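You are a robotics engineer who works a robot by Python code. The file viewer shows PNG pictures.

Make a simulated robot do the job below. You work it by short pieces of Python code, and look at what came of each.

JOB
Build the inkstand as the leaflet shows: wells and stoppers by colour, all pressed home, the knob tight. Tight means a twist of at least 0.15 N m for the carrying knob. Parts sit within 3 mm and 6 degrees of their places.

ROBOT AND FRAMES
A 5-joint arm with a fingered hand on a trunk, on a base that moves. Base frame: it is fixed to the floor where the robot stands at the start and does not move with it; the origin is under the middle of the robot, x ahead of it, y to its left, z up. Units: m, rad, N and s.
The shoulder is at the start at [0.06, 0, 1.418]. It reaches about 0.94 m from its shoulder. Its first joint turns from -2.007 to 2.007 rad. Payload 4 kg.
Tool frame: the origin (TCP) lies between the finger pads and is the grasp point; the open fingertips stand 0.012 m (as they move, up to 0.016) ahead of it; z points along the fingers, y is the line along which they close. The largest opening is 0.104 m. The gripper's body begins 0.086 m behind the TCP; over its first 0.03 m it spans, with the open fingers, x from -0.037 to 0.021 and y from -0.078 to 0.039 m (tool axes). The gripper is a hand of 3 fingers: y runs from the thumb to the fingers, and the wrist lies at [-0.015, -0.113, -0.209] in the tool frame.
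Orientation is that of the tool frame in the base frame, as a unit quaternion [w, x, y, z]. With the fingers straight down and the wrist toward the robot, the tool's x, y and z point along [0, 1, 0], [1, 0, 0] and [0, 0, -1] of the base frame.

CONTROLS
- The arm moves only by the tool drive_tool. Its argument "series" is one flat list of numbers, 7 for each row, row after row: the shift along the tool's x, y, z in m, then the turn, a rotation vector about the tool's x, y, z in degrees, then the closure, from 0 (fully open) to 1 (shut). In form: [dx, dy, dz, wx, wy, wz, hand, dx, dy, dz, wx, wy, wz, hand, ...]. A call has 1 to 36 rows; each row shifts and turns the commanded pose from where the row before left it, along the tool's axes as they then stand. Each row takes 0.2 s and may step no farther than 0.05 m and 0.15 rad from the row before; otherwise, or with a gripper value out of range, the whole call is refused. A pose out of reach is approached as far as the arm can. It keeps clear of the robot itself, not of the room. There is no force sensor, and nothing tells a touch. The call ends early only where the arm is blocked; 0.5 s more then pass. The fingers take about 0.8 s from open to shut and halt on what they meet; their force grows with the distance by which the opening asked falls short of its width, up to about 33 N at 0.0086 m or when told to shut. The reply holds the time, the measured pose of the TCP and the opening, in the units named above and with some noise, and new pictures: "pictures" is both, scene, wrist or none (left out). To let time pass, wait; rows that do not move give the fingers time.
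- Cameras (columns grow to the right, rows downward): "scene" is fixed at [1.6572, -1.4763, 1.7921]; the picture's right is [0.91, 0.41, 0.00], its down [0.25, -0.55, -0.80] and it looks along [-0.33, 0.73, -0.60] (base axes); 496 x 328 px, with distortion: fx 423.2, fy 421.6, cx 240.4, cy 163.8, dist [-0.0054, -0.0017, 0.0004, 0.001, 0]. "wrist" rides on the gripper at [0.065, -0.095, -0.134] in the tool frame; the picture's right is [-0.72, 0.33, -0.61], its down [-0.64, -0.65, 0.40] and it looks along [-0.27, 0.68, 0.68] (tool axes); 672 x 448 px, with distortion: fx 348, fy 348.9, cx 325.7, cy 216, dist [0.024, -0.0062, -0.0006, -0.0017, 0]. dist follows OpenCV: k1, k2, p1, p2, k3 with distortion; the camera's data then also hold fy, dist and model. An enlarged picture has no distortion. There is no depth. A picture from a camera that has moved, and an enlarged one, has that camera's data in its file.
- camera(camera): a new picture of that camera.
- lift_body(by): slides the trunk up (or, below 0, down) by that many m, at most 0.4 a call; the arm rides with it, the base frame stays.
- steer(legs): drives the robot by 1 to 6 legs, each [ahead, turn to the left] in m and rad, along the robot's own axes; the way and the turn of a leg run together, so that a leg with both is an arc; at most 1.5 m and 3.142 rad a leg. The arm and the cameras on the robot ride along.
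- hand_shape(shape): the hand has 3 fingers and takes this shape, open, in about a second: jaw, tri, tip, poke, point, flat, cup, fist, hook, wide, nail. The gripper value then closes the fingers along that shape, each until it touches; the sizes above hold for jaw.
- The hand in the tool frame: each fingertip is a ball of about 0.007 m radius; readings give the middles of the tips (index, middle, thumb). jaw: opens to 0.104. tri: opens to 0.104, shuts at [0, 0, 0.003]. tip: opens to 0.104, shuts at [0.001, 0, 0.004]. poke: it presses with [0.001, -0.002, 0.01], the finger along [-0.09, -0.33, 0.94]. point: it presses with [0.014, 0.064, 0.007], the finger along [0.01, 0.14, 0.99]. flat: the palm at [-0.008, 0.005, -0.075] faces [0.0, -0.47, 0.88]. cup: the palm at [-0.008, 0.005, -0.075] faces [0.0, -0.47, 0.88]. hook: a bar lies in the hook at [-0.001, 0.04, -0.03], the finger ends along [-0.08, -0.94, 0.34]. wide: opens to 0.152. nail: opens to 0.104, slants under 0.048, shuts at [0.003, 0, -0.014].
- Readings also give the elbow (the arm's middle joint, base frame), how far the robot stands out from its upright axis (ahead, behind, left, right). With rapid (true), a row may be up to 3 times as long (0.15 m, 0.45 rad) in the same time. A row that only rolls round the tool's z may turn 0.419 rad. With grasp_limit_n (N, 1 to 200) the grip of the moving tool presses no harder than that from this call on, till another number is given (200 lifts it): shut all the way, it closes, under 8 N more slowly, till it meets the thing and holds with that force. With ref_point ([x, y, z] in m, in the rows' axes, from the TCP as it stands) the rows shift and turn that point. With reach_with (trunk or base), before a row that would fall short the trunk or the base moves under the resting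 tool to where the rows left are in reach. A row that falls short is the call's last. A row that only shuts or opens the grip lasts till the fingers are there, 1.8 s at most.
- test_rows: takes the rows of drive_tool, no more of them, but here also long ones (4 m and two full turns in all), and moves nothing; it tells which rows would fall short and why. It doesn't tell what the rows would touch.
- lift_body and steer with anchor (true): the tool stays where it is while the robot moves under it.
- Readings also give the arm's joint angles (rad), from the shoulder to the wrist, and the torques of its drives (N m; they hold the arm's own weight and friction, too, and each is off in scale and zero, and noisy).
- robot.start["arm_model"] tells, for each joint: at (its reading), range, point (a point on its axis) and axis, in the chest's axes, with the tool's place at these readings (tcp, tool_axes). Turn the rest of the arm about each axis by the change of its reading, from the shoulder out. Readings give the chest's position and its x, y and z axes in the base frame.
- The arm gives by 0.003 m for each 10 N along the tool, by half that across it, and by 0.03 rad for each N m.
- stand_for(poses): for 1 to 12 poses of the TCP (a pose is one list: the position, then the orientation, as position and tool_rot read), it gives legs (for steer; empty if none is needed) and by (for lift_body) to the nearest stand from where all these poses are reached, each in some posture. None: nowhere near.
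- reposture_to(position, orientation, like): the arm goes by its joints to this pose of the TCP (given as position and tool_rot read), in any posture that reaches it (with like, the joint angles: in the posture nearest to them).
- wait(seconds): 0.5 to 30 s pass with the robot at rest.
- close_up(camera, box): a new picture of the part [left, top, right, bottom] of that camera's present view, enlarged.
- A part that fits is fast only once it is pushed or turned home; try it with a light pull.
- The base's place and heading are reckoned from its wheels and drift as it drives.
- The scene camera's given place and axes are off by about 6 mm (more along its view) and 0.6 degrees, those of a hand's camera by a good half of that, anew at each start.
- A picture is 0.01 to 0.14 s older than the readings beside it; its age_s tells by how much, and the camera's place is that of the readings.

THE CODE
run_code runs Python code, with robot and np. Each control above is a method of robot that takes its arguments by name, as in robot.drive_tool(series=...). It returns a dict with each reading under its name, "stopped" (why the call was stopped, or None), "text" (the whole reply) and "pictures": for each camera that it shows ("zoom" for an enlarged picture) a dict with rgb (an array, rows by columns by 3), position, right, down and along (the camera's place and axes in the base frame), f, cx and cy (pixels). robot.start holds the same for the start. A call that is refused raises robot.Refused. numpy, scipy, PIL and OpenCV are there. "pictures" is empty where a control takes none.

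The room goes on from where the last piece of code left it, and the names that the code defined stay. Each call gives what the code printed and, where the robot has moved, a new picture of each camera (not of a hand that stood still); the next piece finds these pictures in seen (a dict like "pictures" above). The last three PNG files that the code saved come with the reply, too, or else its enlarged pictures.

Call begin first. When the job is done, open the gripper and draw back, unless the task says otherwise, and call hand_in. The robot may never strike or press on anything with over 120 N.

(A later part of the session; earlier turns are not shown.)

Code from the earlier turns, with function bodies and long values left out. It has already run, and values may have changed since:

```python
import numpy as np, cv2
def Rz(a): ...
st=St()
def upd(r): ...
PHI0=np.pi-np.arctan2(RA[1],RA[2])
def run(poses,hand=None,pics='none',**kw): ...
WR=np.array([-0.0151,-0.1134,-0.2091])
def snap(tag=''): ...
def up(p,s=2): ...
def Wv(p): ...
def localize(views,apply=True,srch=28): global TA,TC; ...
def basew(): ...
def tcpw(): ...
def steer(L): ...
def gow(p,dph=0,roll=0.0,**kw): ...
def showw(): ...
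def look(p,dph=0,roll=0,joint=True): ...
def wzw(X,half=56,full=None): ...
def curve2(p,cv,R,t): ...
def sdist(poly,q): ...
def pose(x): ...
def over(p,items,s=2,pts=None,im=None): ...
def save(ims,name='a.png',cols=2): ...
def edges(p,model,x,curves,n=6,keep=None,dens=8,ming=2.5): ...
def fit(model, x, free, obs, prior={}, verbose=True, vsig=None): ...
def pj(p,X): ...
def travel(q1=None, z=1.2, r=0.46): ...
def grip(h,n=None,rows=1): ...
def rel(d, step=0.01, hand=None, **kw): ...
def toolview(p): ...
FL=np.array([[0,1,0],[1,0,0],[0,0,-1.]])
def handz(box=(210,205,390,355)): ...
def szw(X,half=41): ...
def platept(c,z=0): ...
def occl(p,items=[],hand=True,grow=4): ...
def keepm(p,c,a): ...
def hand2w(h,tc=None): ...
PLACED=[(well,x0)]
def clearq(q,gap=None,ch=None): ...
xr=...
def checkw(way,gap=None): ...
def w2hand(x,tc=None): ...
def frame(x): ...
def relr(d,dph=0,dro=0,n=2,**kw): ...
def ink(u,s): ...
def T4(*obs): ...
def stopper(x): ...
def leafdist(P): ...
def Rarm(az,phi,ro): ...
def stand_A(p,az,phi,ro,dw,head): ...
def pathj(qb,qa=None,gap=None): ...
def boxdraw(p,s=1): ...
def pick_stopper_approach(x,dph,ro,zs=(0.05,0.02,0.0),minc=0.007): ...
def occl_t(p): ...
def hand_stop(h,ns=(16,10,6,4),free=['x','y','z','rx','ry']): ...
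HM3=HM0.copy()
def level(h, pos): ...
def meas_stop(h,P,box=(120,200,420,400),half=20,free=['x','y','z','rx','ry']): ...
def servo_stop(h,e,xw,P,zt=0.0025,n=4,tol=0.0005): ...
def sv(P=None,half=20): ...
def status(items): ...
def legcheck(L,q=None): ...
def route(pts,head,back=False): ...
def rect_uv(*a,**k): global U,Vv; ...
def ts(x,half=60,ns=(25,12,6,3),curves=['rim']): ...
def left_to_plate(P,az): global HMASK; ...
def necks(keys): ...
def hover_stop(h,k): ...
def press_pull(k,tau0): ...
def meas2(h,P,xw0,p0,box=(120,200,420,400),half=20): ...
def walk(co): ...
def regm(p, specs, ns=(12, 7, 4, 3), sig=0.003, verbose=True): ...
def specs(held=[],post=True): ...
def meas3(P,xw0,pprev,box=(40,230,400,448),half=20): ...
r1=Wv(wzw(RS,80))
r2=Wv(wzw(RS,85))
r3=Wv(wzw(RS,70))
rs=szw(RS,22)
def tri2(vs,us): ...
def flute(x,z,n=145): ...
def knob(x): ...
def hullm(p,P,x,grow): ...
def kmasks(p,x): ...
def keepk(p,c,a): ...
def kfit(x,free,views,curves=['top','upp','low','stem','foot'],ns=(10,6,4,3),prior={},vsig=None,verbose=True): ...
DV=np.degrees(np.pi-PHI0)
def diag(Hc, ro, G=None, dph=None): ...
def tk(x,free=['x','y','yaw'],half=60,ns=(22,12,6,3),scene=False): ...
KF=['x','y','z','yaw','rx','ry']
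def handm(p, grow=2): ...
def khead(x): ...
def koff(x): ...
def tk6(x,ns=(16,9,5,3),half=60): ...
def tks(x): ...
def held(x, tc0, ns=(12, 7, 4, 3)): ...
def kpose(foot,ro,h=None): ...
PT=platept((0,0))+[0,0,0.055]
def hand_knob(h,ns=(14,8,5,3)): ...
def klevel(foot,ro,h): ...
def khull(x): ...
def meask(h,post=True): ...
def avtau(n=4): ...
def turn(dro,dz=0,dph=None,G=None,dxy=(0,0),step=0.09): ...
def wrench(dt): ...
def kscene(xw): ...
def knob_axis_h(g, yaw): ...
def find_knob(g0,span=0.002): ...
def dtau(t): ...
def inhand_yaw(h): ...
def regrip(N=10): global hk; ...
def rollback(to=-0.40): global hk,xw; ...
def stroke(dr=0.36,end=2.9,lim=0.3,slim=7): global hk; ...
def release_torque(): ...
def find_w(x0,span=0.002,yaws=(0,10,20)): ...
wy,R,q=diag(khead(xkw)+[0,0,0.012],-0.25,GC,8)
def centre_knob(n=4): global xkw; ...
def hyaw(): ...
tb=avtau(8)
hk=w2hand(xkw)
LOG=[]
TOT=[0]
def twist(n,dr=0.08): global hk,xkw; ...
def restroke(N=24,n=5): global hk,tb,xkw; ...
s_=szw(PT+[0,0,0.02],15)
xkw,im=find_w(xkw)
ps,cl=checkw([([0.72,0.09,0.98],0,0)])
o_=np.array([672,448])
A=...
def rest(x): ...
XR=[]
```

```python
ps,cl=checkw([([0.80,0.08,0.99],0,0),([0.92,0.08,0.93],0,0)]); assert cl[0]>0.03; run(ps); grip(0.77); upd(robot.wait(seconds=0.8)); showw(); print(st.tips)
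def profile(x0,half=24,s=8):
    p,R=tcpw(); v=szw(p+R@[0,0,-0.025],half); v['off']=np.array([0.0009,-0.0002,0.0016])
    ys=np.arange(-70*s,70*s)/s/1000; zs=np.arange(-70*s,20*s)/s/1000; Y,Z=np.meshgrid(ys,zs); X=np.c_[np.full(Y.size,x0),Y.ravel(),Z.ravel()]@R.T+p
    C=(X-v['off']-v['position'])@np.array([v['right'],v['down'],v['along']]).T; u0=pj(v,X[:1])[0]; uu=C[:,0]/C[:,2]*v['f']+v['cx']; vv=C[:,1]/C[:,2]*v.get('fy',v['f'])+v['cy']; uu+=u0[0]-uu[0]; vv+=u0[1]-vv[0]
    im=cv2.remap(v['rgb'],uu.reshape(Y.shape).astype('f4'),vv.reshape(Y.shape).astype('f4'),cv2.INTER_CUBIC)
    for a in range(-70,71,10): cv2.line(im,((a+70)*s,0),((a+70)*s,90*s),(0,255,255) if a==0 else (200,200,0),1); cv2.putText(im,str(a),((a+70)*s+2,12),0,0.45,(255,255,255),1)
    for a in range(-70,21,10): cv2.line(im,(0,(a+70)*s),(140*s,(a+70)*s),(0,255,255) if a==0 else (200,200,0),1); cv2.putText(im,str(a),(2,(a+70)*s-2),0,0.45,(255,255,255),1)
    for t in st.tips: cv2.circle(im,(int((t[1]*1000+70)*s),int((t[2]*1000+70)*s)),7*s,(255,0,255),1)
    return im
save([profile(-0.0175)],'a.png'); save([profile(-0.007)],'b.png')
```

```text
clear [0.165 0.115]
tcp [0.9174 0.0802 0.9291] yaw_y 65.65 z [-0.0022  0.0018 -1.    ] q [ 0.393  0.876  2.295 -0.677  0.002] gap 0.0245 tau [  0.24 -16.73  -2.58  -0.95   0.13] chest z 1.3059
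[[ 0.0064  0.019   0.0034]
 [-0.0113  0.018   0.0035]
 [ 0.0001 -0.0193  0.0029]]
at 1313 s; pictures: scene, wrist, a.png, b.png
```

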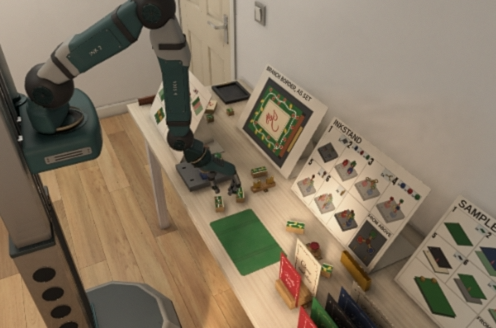

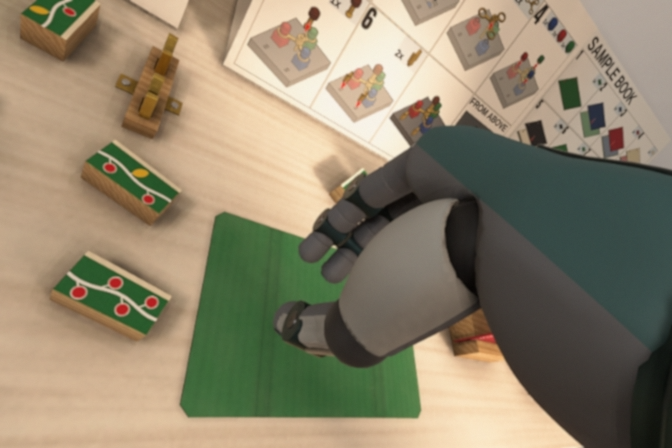

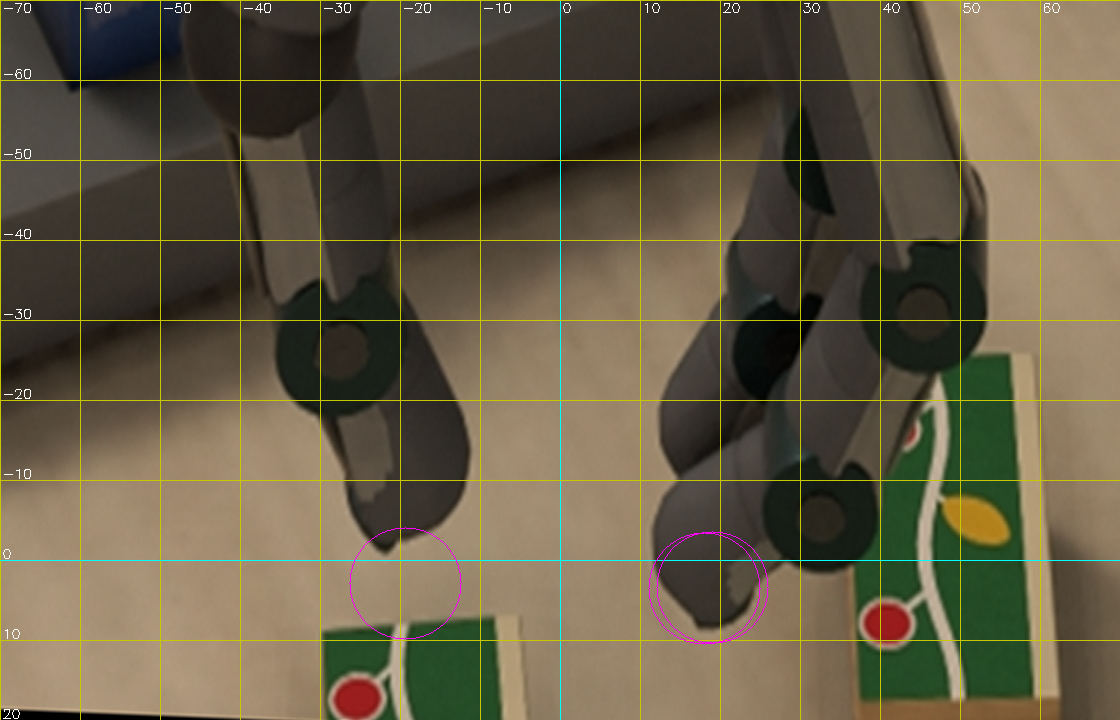

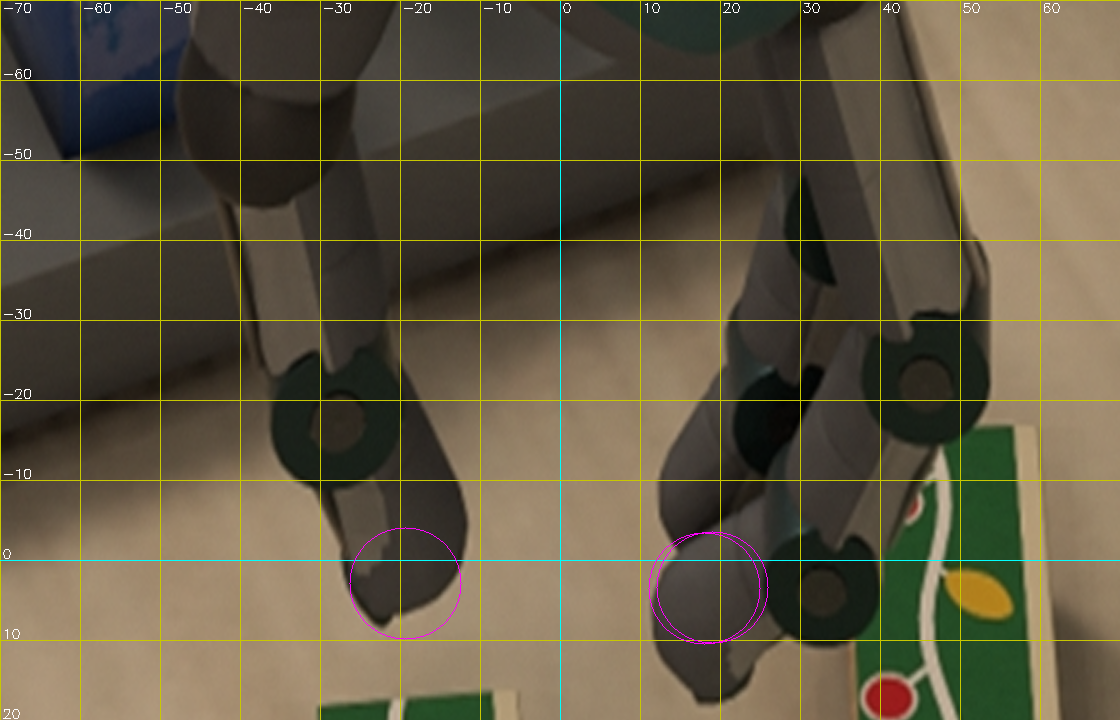

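```python
def rest(x):
    t,W,H,a,b,D,tw,tl,tt=[x[k] for k in('t','W','H','a','b','D','tw','tl','tt')]
    prof=[(-W,0),(-W,H),(-W+a,H),(-b,H-D),(b,H-D),(W-a,H),(W,H),(W,0)]
    M={}
    for s,n in((-1,'L'),(1,'R')):
        P=np.array([(s*t,y,z) for y,z in prof])
        M['n'+n]=('c',P[0:2]); M['f'+n]=('c',P[6:8]); M['v'+n]=('c',P[1:7]); M['b'+n]=('c',P[[7,0]])
        M['t'+n]=('c',np.array([(s*tt,-tw,0),(s*tt,-tw,-tl),(s*tt,tw,-tl),(s*tt,tw,0)]))
    for n,(y,z) in dict(e0=prof[0],e1=prof[1],e6=prof[6],e7=prof[7]).items(): M[n]=('c',np.array([(-t,y,z),(t,y,z)]))
    for n,y in dict(t8=-tw,t9=tw).items(): M[n]=('c',np.array([(-tt,y,-tl),(tt,y,-tl)]))
    return M
def rest_inside(x,P,m=0.0002):
    ay=np.abs(P[...,1]); top=np.interp(ay,[x['b'],x['W']-x['a']],[x['H']-x['D'],x['H']])
    return ((np.abs(P[...,0])<x['t']-m)&(ay<x['W']-m)&(P[...,2]>m)&(P[...,2]<top-m))|((np.abs(P[...,0])<x['tt']-m)&(ay<x['tw']-m)&(P[...,2]<=m)&(P[...,2]>-x['tl']+m))
def rvis(p,x,floor=None):
    R,t=pose(x); cam=R.T@(p['position']+p.get('off',0)-t); V={}
    for c,(k,P) in rest(x).items():
        Q=np.vstack([np.linspace(a,b,14) for a,b in zip(P[:-1],P[1:])]); d=cam-Q; d/=np.linalg.norm(d,axis=1)[:,None]
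        vis=~rest_inside(x,Q[:,None]+d[:,None]*np.arange(0.0004,0.05,0.0004)[None,:,None]).any(1)
        if floor is not None: vis&=(Q@R.T+t)[:,2]>floor
        V[c]=(pj(p,Q@R.T+t),vis)
    p['rv']=V
def keepr(p,c,a):
    uv,vis=p['rv'][c]; return keepm(p,c,a) and vis[np.argmin(((uv-a)**2).sum(1))]
BODY=['nL','nR','fL','fR','vL','vR','bL','bR','e0','e1','e6','e7']; TEN=['tL','tR','t8','t9']
def rfit(x,free,views,curves=BODY,ns=(10,6,4,3),prior={},vsig=None,verbose=True,floor=None):
    x0=dict(x)
    for j,n in enumerate(ns):
        for p in views: rvis(p,x,floor)
        obs=[o for p in views for o in edges(p,rest,x,curves,max(2,int(round(n*p.get('ns',1)))),(lambda c,a,p=p:keepr(p,c,a)),dens=6)]
        x=fit(rest,{**x,**{k:x0[k] for k in prior}},free,obs,prior,verbose and j==len(ns)-1,vsig)
    R,t=pose(x);M=rest(x); r=np.concatenate([sdist(curve2(p,M[c],R,t),px)*np.linalg.norm(t-p['position'])/p['f']*1000 for p,c,px in obs]); rfit.cost=np.mean(np.minimum(np.abs(r),0.5)); rfit.n=len(r)
    return x,obs
def opts(obs,p):
    L=[o[2] for o in obs if o[0] is p]; return np.vstack(L) if L else None
RV=[r1,r2,r3,rs]
for x_ in XR: x_.update(tt=0.004,W=0.012,t=0.0036,H=0.0255,z=0.8163)
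xb,obs=rfit(XR[1],['x','y'],RV,ns=(14,8,5),vsig=0.001)
xb,obs=rfit(xb,['x','y','z','yaw','t','W','H','a','b','D'],RV,ns=(6,4,3),vsig=0.001)
xf=dict(xb,x=XR[0]['x'],y=XR[0]['y']); xf,obs2=rfit(xf,['x','y','z','yaw','rx','ry'],[r1,r3,rs],ns=(10,6,4,3))
xb,obs=rfit(xb,['x','y','z','yaw','rx','ry'],RV,ns=(4,3))
save([over(p_,[(rest,xf),(rest,xb)],1,opts(obs+obs2,p_)) for p_ in RV])
```

```text
x=833.08(0.54) y=294.67(0.58) | n 387 med mm 0.2
  offs [[0.6, 0.2, -0.5], [0.1, 0.8, -0.6], [0.3, -0.6, -0.9], [-1.0, -0.5, 0.6]]
x=832.75(0.61) y=296.13(0.93) z=815.91(1.23) yaw=0.59(0.11) t=3.91(0.03) W=12.86(0.07) H=25.37(0.15) a=3.97(0.24) b=2.23(0.29) D=10.09(0.32) | n 443 med mm 0.12
  offs [[0.4, 0.2, -0.2], [0.5, 0.1, 1.0], [-0.4, -0.4, -1.0], [-0.5, -0.1, 0.4]]
x=833.03(0.04) y=244.17(0.10) z=815.94(0.13) yaw=0.24(0.15) rx=0.01(0.22) ry=-0.29(0.16) | n 291 med mm 0.11
x=832.80(0.04) y=296.20(0.08) z=815.92(0.10) yaw=0.48(0.11) rx=0.27(0.17) ry=-0.17(0.12) | n 418 med mm 0.1
at 1313 s; pictures: a.png
```

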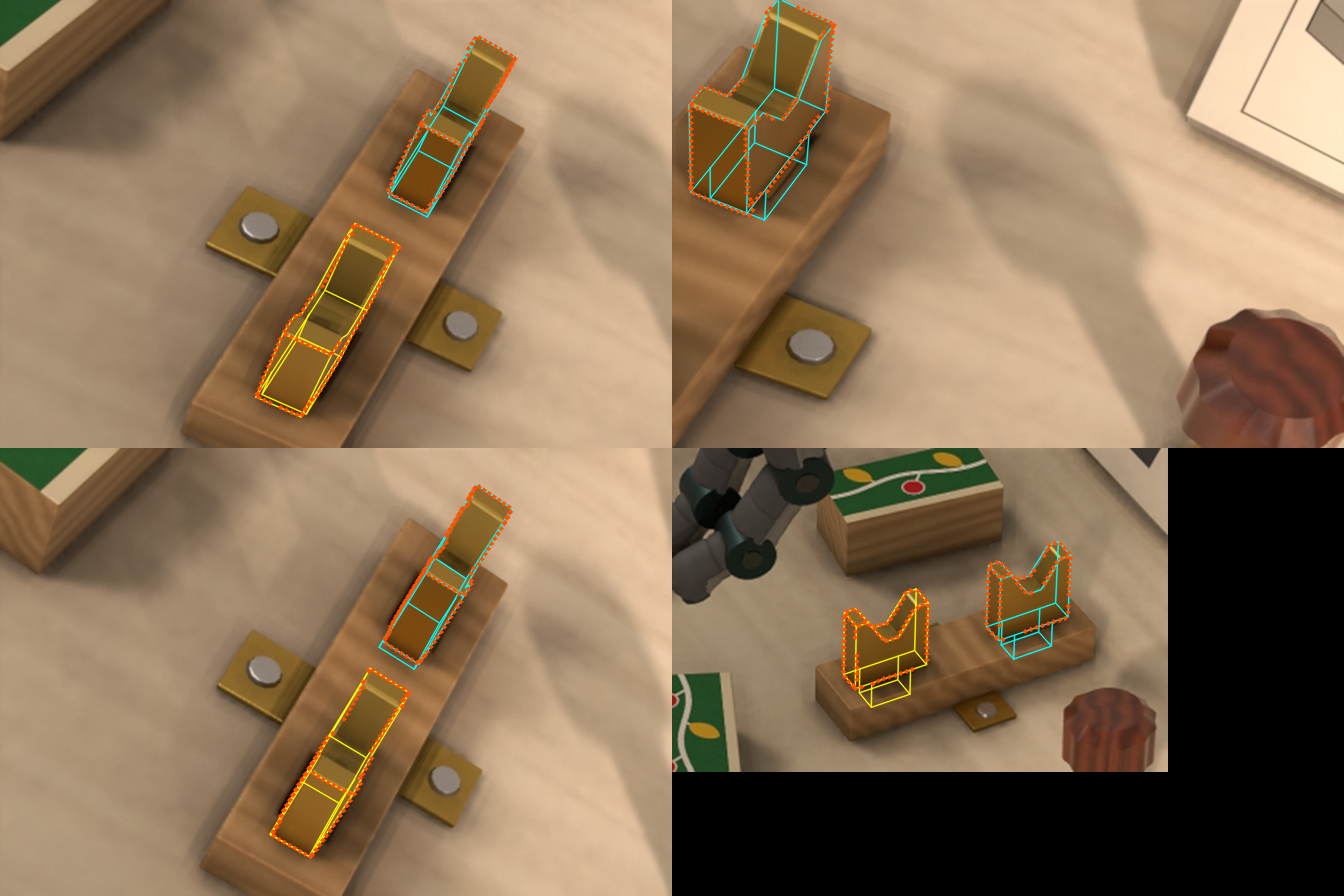

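```python
REST=dict(xb,t=0.004,W=0.01295,H=0.0255,z=0.816,rx=0,ry=0,yaw=np.radians(0.35)); XR=[dict(REST,x=0.8330,y=0.2442),dict(REST,x=0.8328,y=0.2962)]
DR,RR=63,2.97
R_=Rarm(0,PHI0+np.radians(DR),RR); print(R_.round(3)); yy=np.degrees(np.arctan2(R_[1,1],R_[0,1])); AZ=(270.35-yy)%360; print('arm azimuth',AZ)
SL=[platept((-0.040,-0.0749)),platept((0.040,-0.0749))]; print(SL)
def stand_line(c,head=45,cline=1.03,az=None):
    # base pose on the line v=u-cline (for the shoulder) so that the reversed hand at c has its closing line along v
    az=np.radians(AZ if az is None else az); R=Rz(az)@R_; w=np.array(c[:2])+(R@WR)[:2]; e=np.array([np.cos(az),np.sin(az)])
    d=(w[1]-w[0]+cline)/(e[1]-e[0]); sh=w-d*e; h=np.radians(head); return np.r_[sh-0.06*np.array([np.cos(h),np.sin(h)]),h],d
for c_ in ([0.833,0.2442],[0.833,0.2962],SL[1],SL[0]): print(stand_line(c_))
travel(q1=0.0); b_,_=stand_line([0.833,0.2442]); L_=route([b_[:2]],45); c_=legcheck(L_); print(L_,c_); assert c_[0][0]>0.06
steer(L_); print(st.r['stopped']); travel(q1=-0.6); HMASK=HM3
v1=snap(); v2=look([0.80,0.1,1.05],5); localize([v1,v2]); localize([v1,v2]); print(basew(),b_)
```

```text
[[ 0.154 -0.971  0.183]
 [-0.985 -0.136  0.103]
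 [-0.075 -0.196 -0.978]]
arm azimuth 82.35045591507833
[array([0.6234, 0.0497, 0.8249]), array([0.7034, 0.0502, 0.8249])]
(array([ 0.7118, -0.3182,  0.7854]), np.float64(0.5953840436154613))
(array([ 0.7037, -0.3263,  0.7854]), np.float64(0.6559909974687125))
(array([ 0.5922, -0.4378,  0.7854]), np.float64(0.5202657151562134))
(array([ 0.4999, -0.5301,  0.7854]), np.float64(0.6129660755308761))
[[0, 0.6602751622099201], [0.07087217755156841, 0], [0, -1.4063151482507936]] (array([0.12 , 0.725]), array([ 0.7118, -0.3182,  0.7854]))
base now [ 0.7104 -0.3182] 45.3
None
loc n 254 d [ 6.1  0.  -8. ] med 0.42 inl 0.92
loc n 249 d [ 0.  -0.  -0.3] med 0.43 inl 0.94
loc n 251 d [-0.  0. -0.] med 0.43 inl 0.93
[ 0.7102 -0.3187  0.8008] [ 0.7118 -0.3182  0.7854]
at 1327 s; pictures: scene, wrist
```

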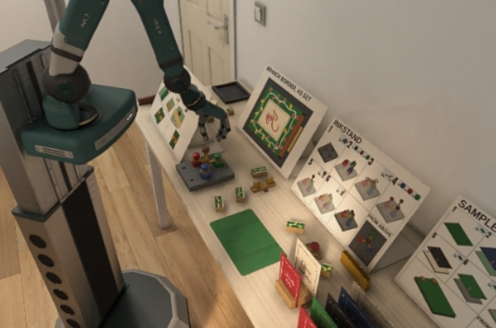

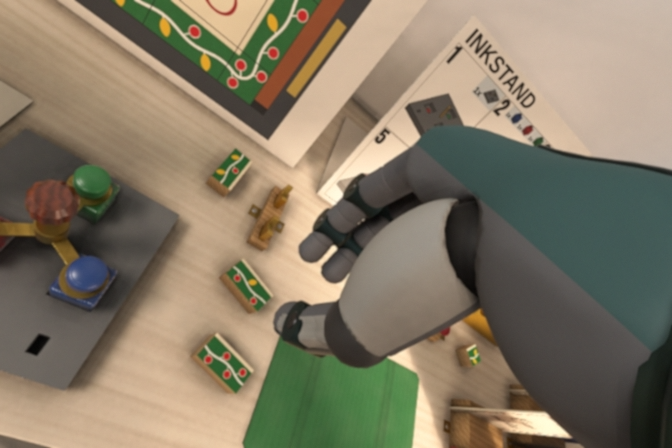

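```python
GR=np.array([-0.0022,-0.0008,0.0033]); GH=0.0155
def rpt(x,h=None):
    R,t=pose(x); return t+R@[0,0,GH if h is None else h]
gow([0.82,0.08,1.12],5); upd(robot.lift_body(by=-0.12)); grip(0.6,6); grip(0.67,6); showw()
wy,R,q=diag(rpt(XR[0]),RR,GR,DR); print(q,'yaw y',np.degrees(np.arctan2(R[1,1],R[0,1]))%360,clearq(q,0.035))
ps,cl=checkw([([0.86,0.1,1.02],DV,0),([0.86,0.1,1.02],DV,RR),([0.84,0.15,0.98],DR,RR),(wy[0]+[0,-0.012,0.06],DR,RR)]); assert cl[0]>0.03
run(ps); upd(robot.wait(seconds=0.5)); showw()
def tr(x,free=['x','y'],half=55,ns=(22,12,6,3),prior={}):
    z=Wv(wzw(rpt(x,0.012),half)); z['m']=occl(z,[],True,0); x,obs=rfit(x,free,[z],ns=ns,prior=prior); return x,over(z,[(rest,x)],1,opts(obs,z))
xr,im=tr(XR[0]); s_=szw(rpt(xr)+[0,0,0.03],35); save([im,s_['rgb']])
```

```text
Traceback (most recent call last):
  File "code194", line 4, in <module>
    gow([0.82,0.08,1.12],5); upd(robot.lift_body(by=-0.12)); grip(0.6,6); grip(0.67,6); showw()
    ~~~^^^^^^^^^^^^^^^^^^^^
  File "code24", line 16, in gow
    def gow(p,dph=0,roll=0.0,**kw): return go(from_uv(p)[0],PHI0+np.radians(dph),roll,**kw)
                                           ~~^^^^^^^^^^^^^^^^^^^^^^^^^^^^^^^^^^^^^^^^^^^^^^
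  File "code9", line 27, in go
    return run(plan([(p,phi,roll)],step,astep),hand,pics,**kw)
               ~~~~^^^^^^^^^^^^^^^^^^^^^^^^^^^
  File "code9", line 13, in plan
    if not inlim(q): raise Exception('limit %s at %s'%(q,p+(pn-p)*s))
                     ^^^^^^^^^^^^^^^^^^^^^^^^^^^^^^^^^^^^^^^^^^^^^^^^
Exception: limit [-0.5416  0.1084  2.5724 -0.0978  0.    ] at [ 1.1    -0.4717  1.12  ]
at 1327 s; pictures: none, as the robot has not moved
```

```python
gow([0.84,0.17,1.12],5); upd(robot.lift_body(by=-0.12)); grip(0.6,6); grip(0.67,6); showw()
wy,R,q=diag(rpt(XR[0]),RR,GR,DR); print(q,'yaw y',np.degrees(np.arctan2(R[1,1],R[0,1]))%360,clearq(q,0.035))
ps,cl=checkw([([0.86,0.15,1.0],DV,0),([0.86,0.15,1.0],DV,RR),([0.84,0.17,0.97],DR,RR),(wy[0]+[0,-0.012,0.06],DR,RR)]); assert cl[0]>0.03
run(ps); upd(robot.wait(seconds=0.5)); showw()
def tr(x,free=['x','y'],half=55,ns=(22,12,6,3),prior={}):
    z=Wv(wzw(rpt(x,0.012),half)); z['m']=occl(z,[],True,0); x,obs=rfit(x,free,[z],ns=ns,prior=prior); return x,over(z,[(rest,x)],1,opts(obs,z))
xr,im=tr(XR[0]); s_=szw(rpt(xr)+[0,0,0.03],35); save([im,s_['rgb']])
```

```text
tcp [0.8413 0.1676 0.9993] yaw_y 77.30 z [-0.0178 -0.0869 -0.9961] q [-0.545  0.302  2.281  0.002 -0.003] gap 0.0338 tau [  0.24 -13.05  -7.18  -0.88   0.03] chest z 1.1857
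[-0.6291  1.134   1.2544  1.2069  2.97  ] yaw y 269.9211309409068 (np.float64(0.08538216133451382), 0, np.float64(0.014059268553794912))
clear [0.1237 0.0742]
tcp [0.835  0.2298 0.8947] yaw_y -90.28 z [-0.075   0.1933 -0.9783] q [-0.627  0.976  1.374  1.248  2.972] gap 0.0342 tau [ -0.19 -22.61  -6.91   0.47   0.  ] chest z 1.1857
x=833.48(0.04) y=245.03(0.05) | n 154 med mm 0.14
at 1343 s; pictures: scene, wrist, a.png
```

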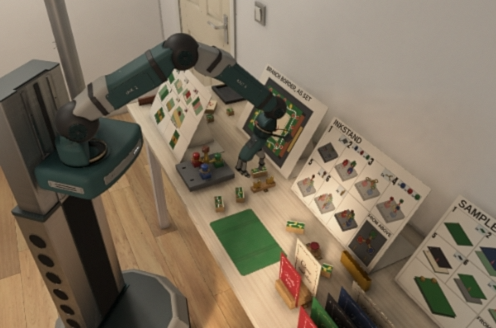

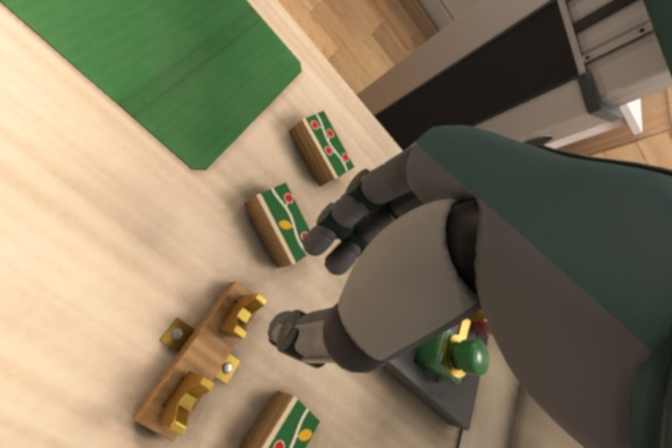

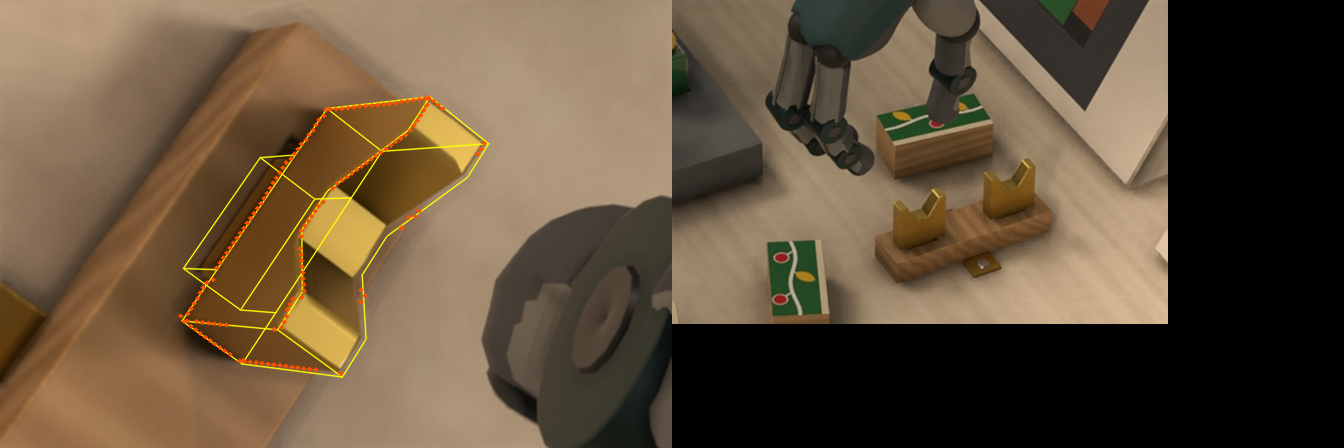

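```python
def tr(x,free=['x','y'],half=55,ns=(22,12,6,3),prior={},extra=[]):
    z=Wv(wzw(rpt(x,0.012),half)); z['m']=occl_t(z); best=None
    for d in [(0,0),(1,0),(-1,0),(0,1),(0,-1)]:
        x_,_=rfit(dict(x,x=x['x']+d[0]*0.0015,y=x['y']+d[1]*0.0015),['x','y'],[z],ns=ns[:3],verbose=False)
        if best is None or rfit.cost<best[0]: best=(rfit.cost,x_)
        if rfit.cost<0.2: break
    x,obs=rfit(best[1],free,[z],ns=(5,3),prior=prior); tr.z=z; p,R=z['tcp']; tr.g=R.T@(rpt(x)-p); print('   grip point in tool',(tr.g*1000).round(1),'cost %.2f'%rfit.cost)
    return x,over(z,[(rest,x)],1,opts(obs,z))
xr.update(a=0.0032,b=0.003,D=0.0098)
ims=[]
for dz_ in (0.032,0.016):
    wy,R,q=diag(rpt(xr),RR,GR,DR); rel(wy[0]+[0,0,dz_]-tcpw()[0],0.008); upd(robot.wait(seconds=0.5)); xr,im=tr(xr); ims.append(im)
x_,obs=rfit(xr,['x','y','yaw','t','W','H','a','b','D'],[tr.z],ns=(5,3),prior=dict(W=0.0002,t=0.0002)); ims.append(over(tr.z,[(rest,x_)],1,opts(obs,tr.z)))
s_=szw(rpt(xr)+[0,0,0.008],16); save(ims+[s_['rgb']])
```

```text
x=832.76(0.05) y=245.39(0.07) | n 74 med mm 0.09
   grip point in tool [ 0.6  3.7 33.3] cost 0.11
x=831.37(0.04) y=245.94(0.05) | n 161 med mm 0.11
   grip point in tool [-2.5  1.1 20.2] cost 0.14
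x=831.75(0.07) y=245.97(0.06) yaw=0.21(0.28) t=3.64(0.05) W=12.82(0.07) H=25.55(0.22) a=4.35(0.25) b=3.13(0.21) D=9.14(0.28) | n 182 med mm 0.06
at 1346 s; pictures: scene, wrist, a.png
```

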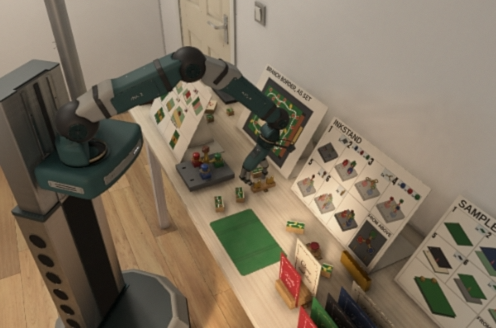

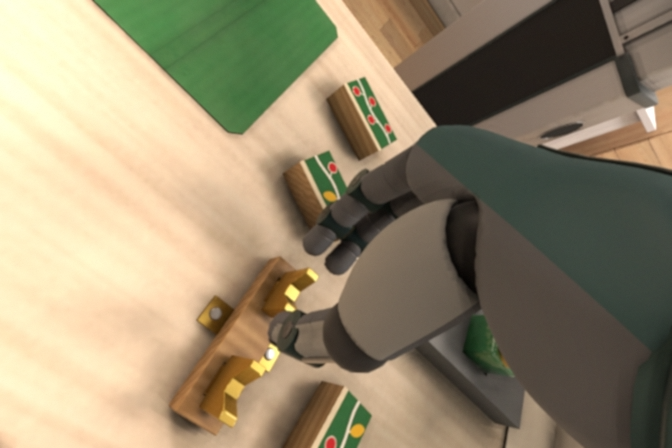

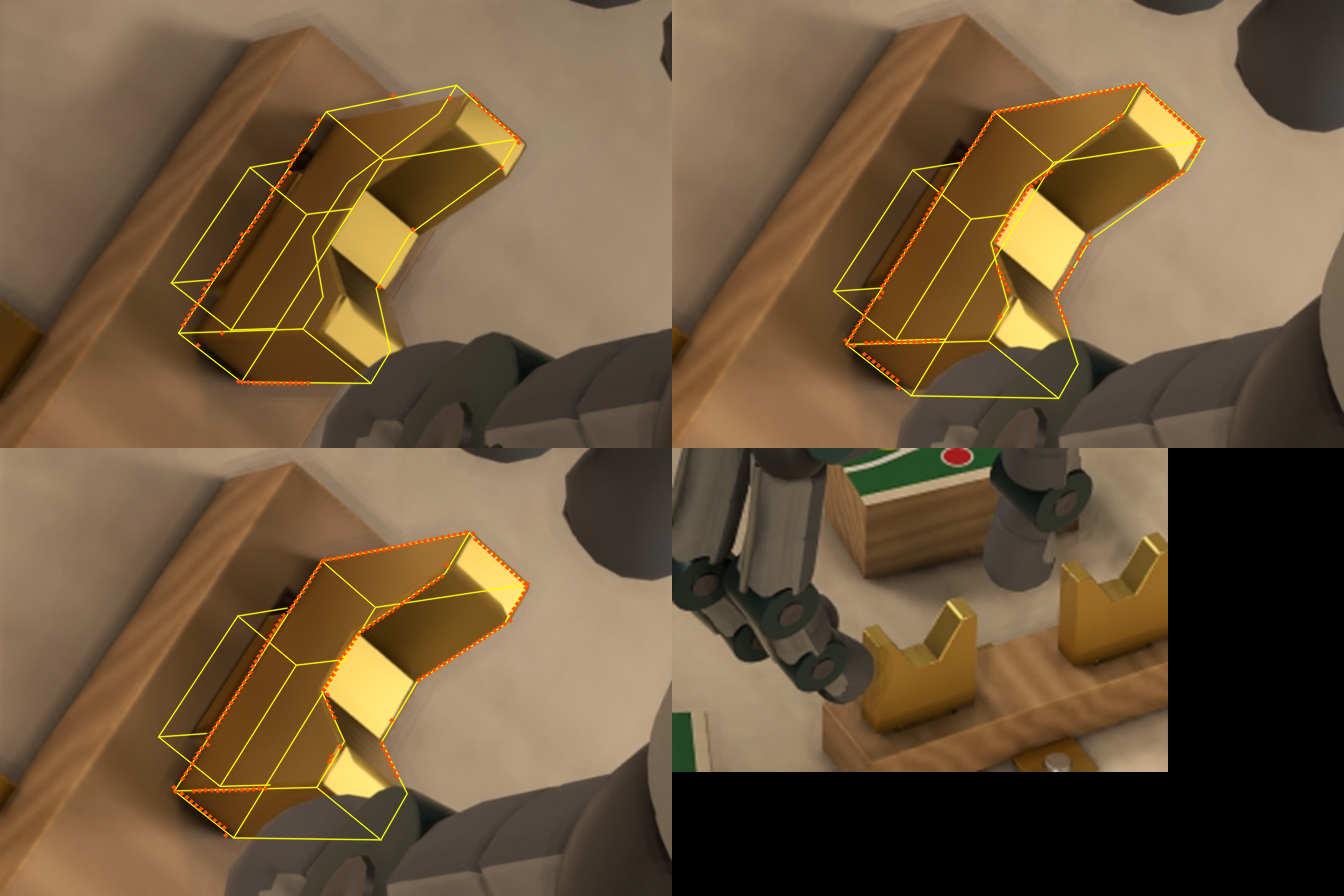

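```python
DIM=dict(t=0.00375,W=0.01285,H=0.0255,a=0.0042,b=0.0031,D=0.0092); REST.update(DIM); xr=dict(x_,**DIM); xr['yaw']=np.radians(0.35)
for x0_ in XR: x0_.update(DIM)
def tr(x,free=['x','y'],half=55,ns=(22,12,6,3),prior={}):
    z=Wv(wzw(rpt(x,0.012),half)); z['m']=occl_t(z); best=None
    for d in [(0,0),(1,0),(-1,0),(0,1),(0,-1),(1,1),(-1,-1),(1,-1),(-1,1)]:
        try: x_,_=rfit(dict(x,x=x['x']+d[0]*0.0013,y=x['y']+d[1]*0.0013),['x','y'],[z],ns=ns[:3],verbose=False)
        except ValueError: continue
        sc=rfit.n*(0.5-rfit.cost)
        if best is None or sc>best[0]: best=(sc,x_)
        if sc>52: break
    x,obs=rfit(best[1],free,[z],ns=(5,3),prior=prior,verbose=False); tr.z=z; p,R=z['tcp']; tr.g=R.T@(rpt(x)-p); tr.sc=rfit.n*(0.5-rfit.cost)
    print('   rest',(pose(x)[1]*1000).round(1),np.degrees([x['yaw'],x['rx'],x['ry']]).round(1),'grip point in tool',(tr.g*1000).round(1),'cost %.2f n %d'%(rfit.cost,rfit.n))
    return x,over(z,[(rest,x)],1,opts(obs,z))
def centre_rest(n=6):
    global xr
    im=None
    for it in range(n):
        w=tcpw()[1]@(tr.g-GR)
        if abs(w[0])<0.0008 and abs(w[1])<0.0012 and abs(w[2])<0.0014: break
        rel(w*(1 if it==0 else 0.7),0.005); upd(robot.wait(seconds=0.5)); xr,im=tr(xr); assert tr.sc>30
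    return im
xr,im=tr(xr); rel([0,-0.001,-0.008],0.004); upd(robot.wait(seconds=0.5)); xr,im=tr(xr)
im=centre_rest(); s_=szw(rpt(xr)+[0,0,0.003],14); save([im,up(s_,2)]); print(st.tau)
```

```text
rest [831.6 245.9 816. ] [0.4 0.  0. ] grip point in tool [-2.2  1.1 20.2] cost 0.10 n 178
   rest [832.9 246.6 816. ] [0.4 0.  0. ] grip point in tool [-2.1 -0.5 11.7] cost 0.11 n 180
   rest [831.7 245.2 816. ] [0.4 0.  0. ] grip point in tool [-3.6  0.1  3.3] cost 0.10 n 203
   rest [832.8 245.7 816. ] [0.4 0.  0. ] grip point in tool [-1.8 -1.2  3.3] cost 0.09 n 205
[ -0.3  -22.69  -7.46   0.66   0.03]
at 1349 s; pictures: scene, wrist, a.png
```

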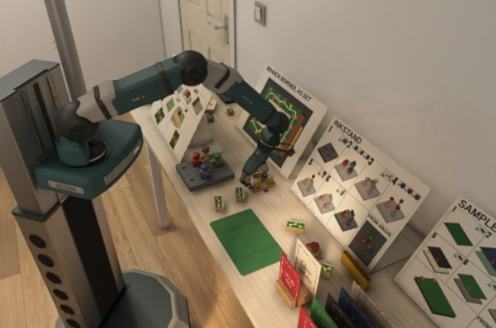

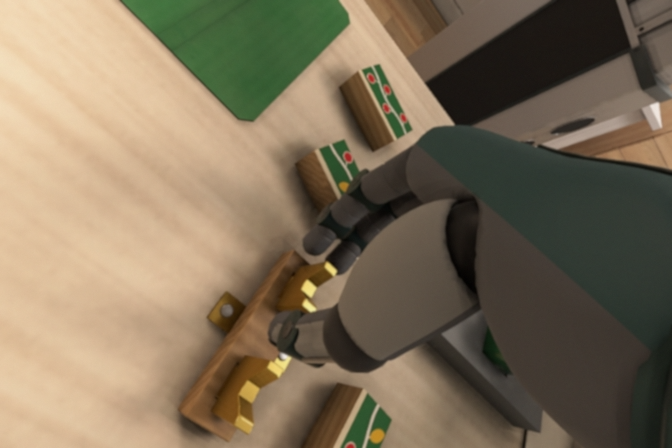

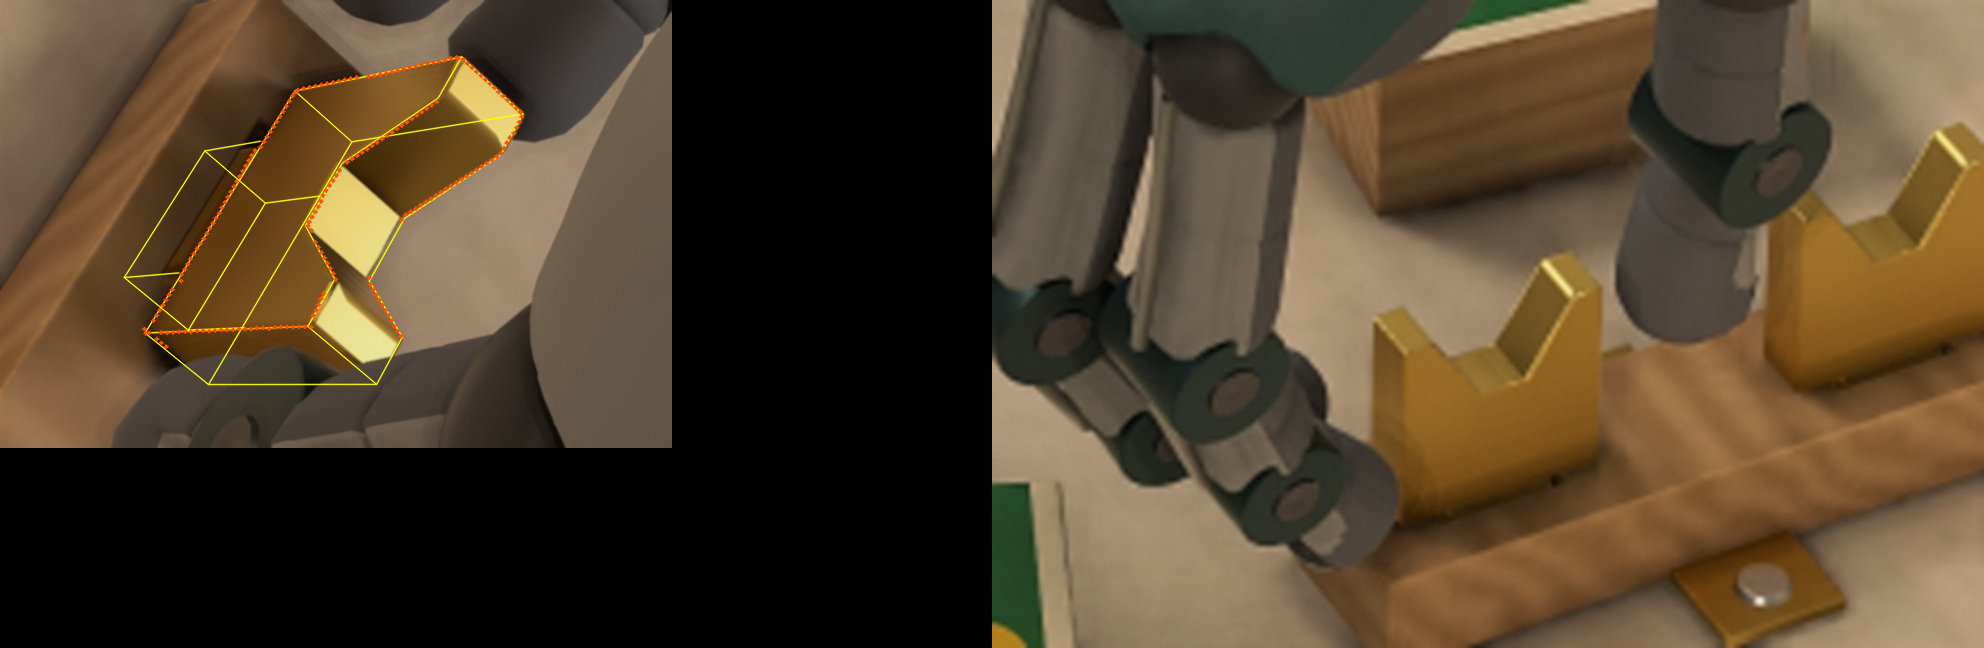

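```python
tb=avtau(4)
grip(0.73,7); grip(0.77,7); grip(1.0,7); upd(robot.wait(seconds=0.8)); print(st.gap,st.tips.ravel(),(avtau(3)-tb).round(2))
xr,im=tr(xr,KF,prior=dict(z=0.001,rx=0.05,ry=0.05,yaw=0.05)); s_=szw(rpt(xr)+[0,0,0.003],14); save([im,up(s_,2)])
```

```text
0.0203 [ 0.0057  0.0147  0.0035 -0.013   0.0176  0.0046  0.0009 -0.018   0.0027] [-1.11  0.99  1.11  0.2   0.06]
   rest [832.5 244.  816. ] [-2.4 -0.3 -0.6] grip point in tool [-2.3  0.5  3.3] cost 0.09 n 116
at 1354 s; pictures: scene, wrist, a.png
```

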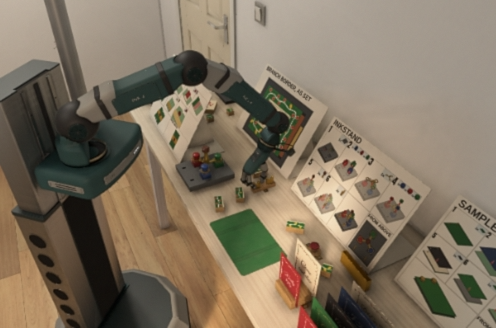

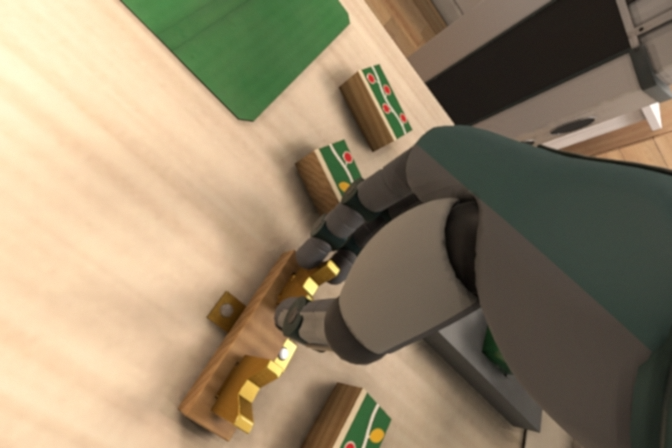

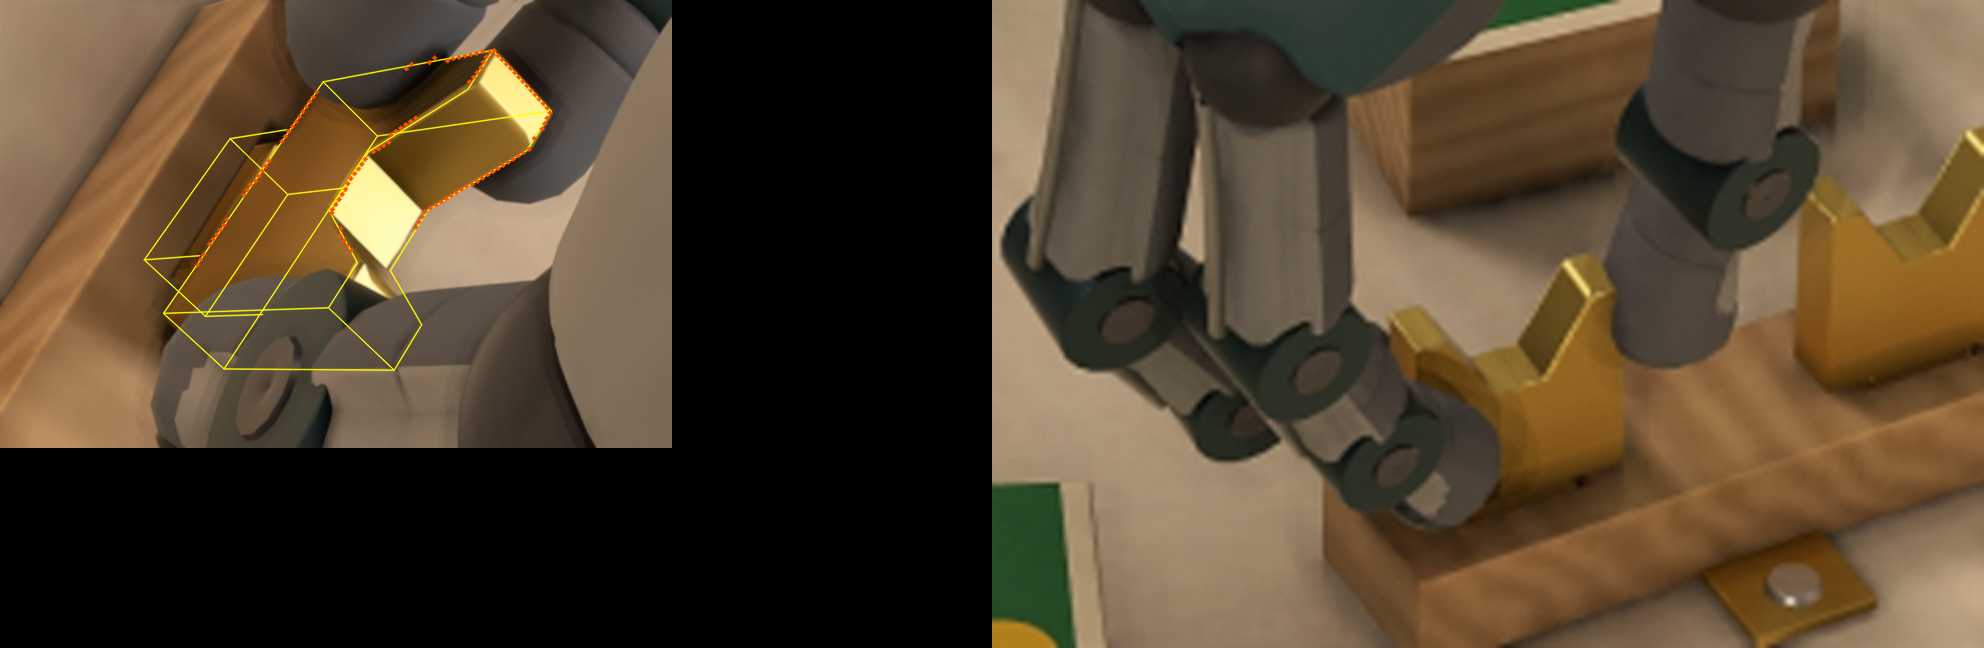

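```python
hr_=w2hand(xr,tr.z['tcp']); RF=['x','y','z','yaw','rx','ry']
def hand_rest(h,curves=BODY,ns=(14,8,5,3),free=RF):
    p=handz((240,236,366,320)); tv=toolview(p); tv['m']=occl_t(Wv(p))
    h,obs=rfit(h,free,[tv],curves,ns=ns,prior=dict(z=0.001,rx=0.05,ry=0.05,yaw=0.05),verbose=False); w=hand2w(h); hand_rest.v=(p,tv)
    print('   in hand: grip pt',(FL@rpt(h)*1000).round(1),'world yaw/rx/ry',np.degrees([w['yaw'],w['rx'],w['ry']]).round(1),'cost %.2f n %d'%(rfit.cost,rfit.n),'gap',st.gap,(st.tips[:,:2].ravel()*1000).round(1))
    return h,over(tv,[(rest,h)],1,opts(obs,tv))
hr_,im=hand_rest(hr_)
rel([0,0,0.004],0.002); upd(robot.wait(seconds=1)); hr_,im=hand_rest(hr_); print((avtau(3)-tb).round(2))
upd(robot.wait(seconds=3)); hr_,im=hand_rest(hr_); s_=szw(rpt(xr)+[0,0,0.003],14); save([im,up(s_,2)])
```

```text
in hand: grip pt [-2.3  1.1  3.3] world yaw/rx/ry [-6.1  3.8 -0.9] cost 0.12 n 119 gap 0.0204 [  5.7  14.7 -13.   17.6   0.9 -18. ]
   in hand: grip pt [-2.4  1.4  3.5] world yaw/rx/ry [-4.6  4.5 -1.7] cost 0.11 n 120 gap 0.0191 [  5.7  14.7 -11.2  18.5   0.  -16.7]
[-0.2   0.02 -0.09  0.03  0.03]
   in hand: grip pt [-2.8  1.7  3.9] world yaw/rx/ry [-4.1  3.8 -1.8] cost 0.14 n 113 gap 0.0193 [  5.7  14.7 -10.8  17.8  -0.1 -16.5]
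at 1360 s; pictures: scene, wrist, a.png
```

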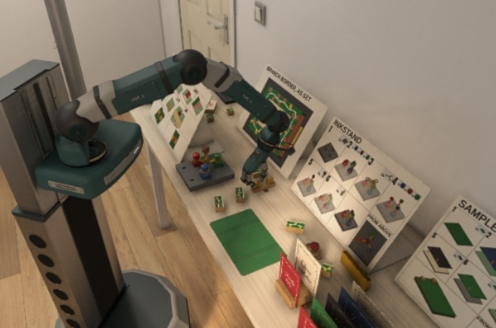

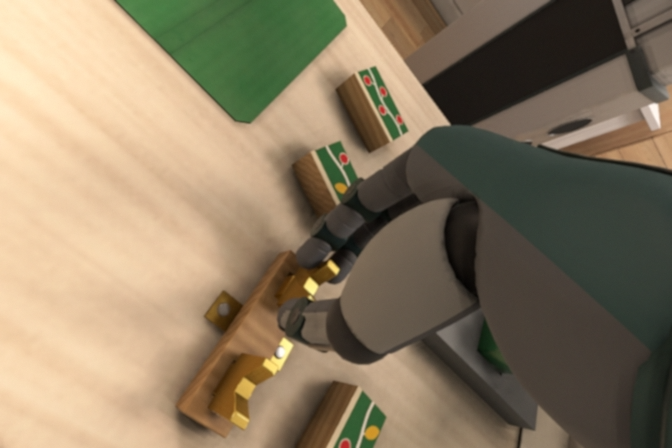

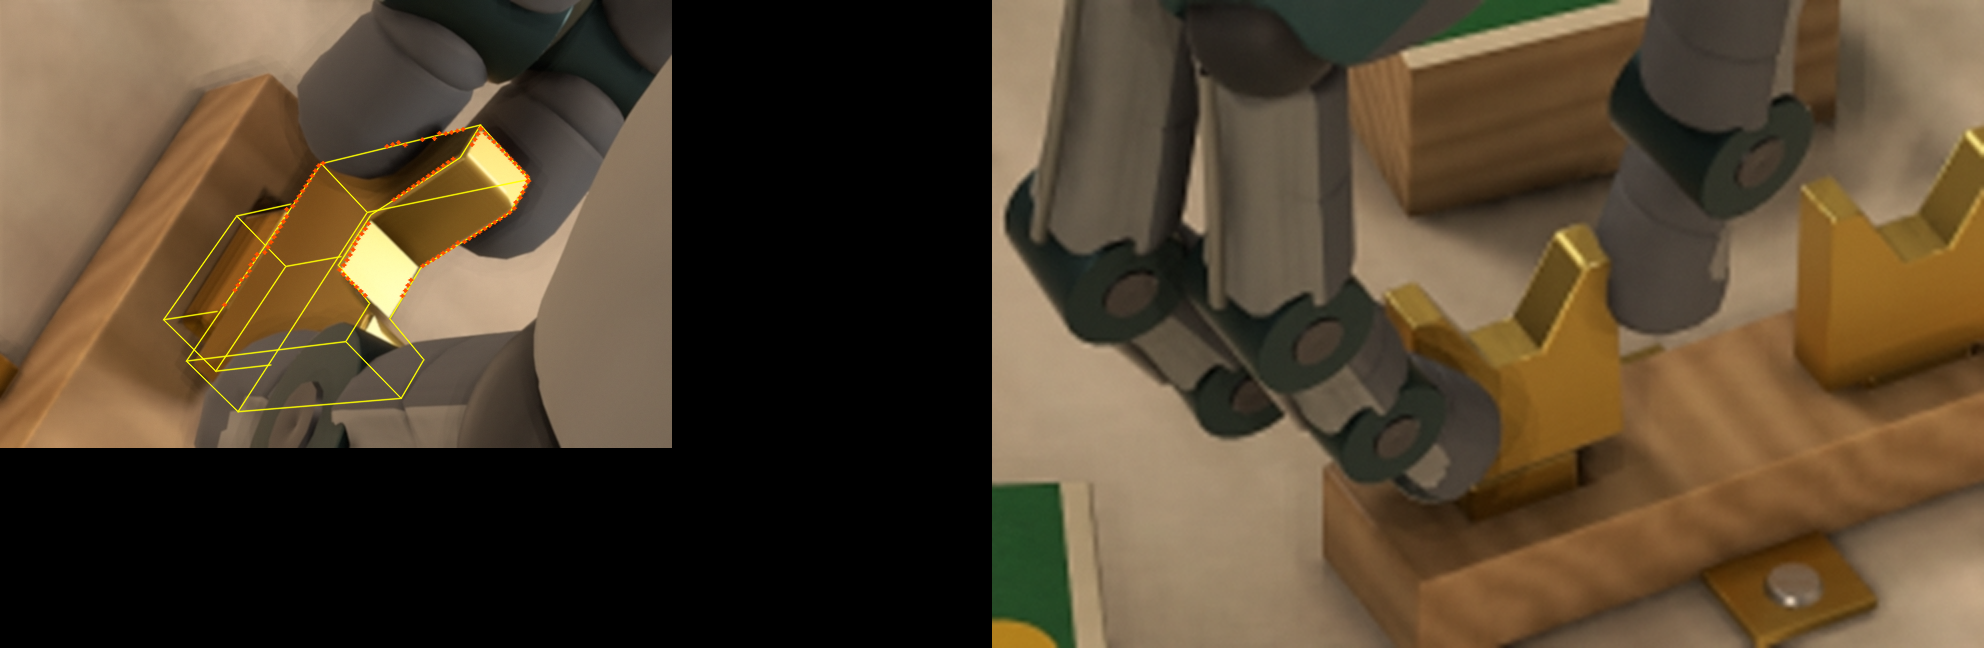

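```python
rel([0,0,0.016],0.003); upd(robot.wait(seconds=1)); print((avtau(3)-tb).round(2)); hr_,im=hand_rest(hr_)
xw=hand2w(hr_); vs_=szw(rpt(xw,0.005),13); vs_['off']=np.array([0.0009,-0.0002,0.0016]); vs_['ns']=0.8; vs_['sig']=0.15
vz=Wv(hand_rest.v[0]); vz['m']=hand_rest.v[1]['m']
save([hand_rest.v[0]['rgb'],up(vs_,2),im,over(vs_,[(rest,xw)],2)])
```

```text
[-0.32 -0.04 -0.12  0.03 -0.  ]
   in hand: grip pt [-3.   2.3  4.7] world yaw/rx/ry [-4.2  3.1 -1.8] cost 0.11 n 127 gap 0.0194 [  5.7  14.7 -10.8  17.8  -0.2 -16.7]
at 1363 s; pictures: scene, wrist, a.png
```

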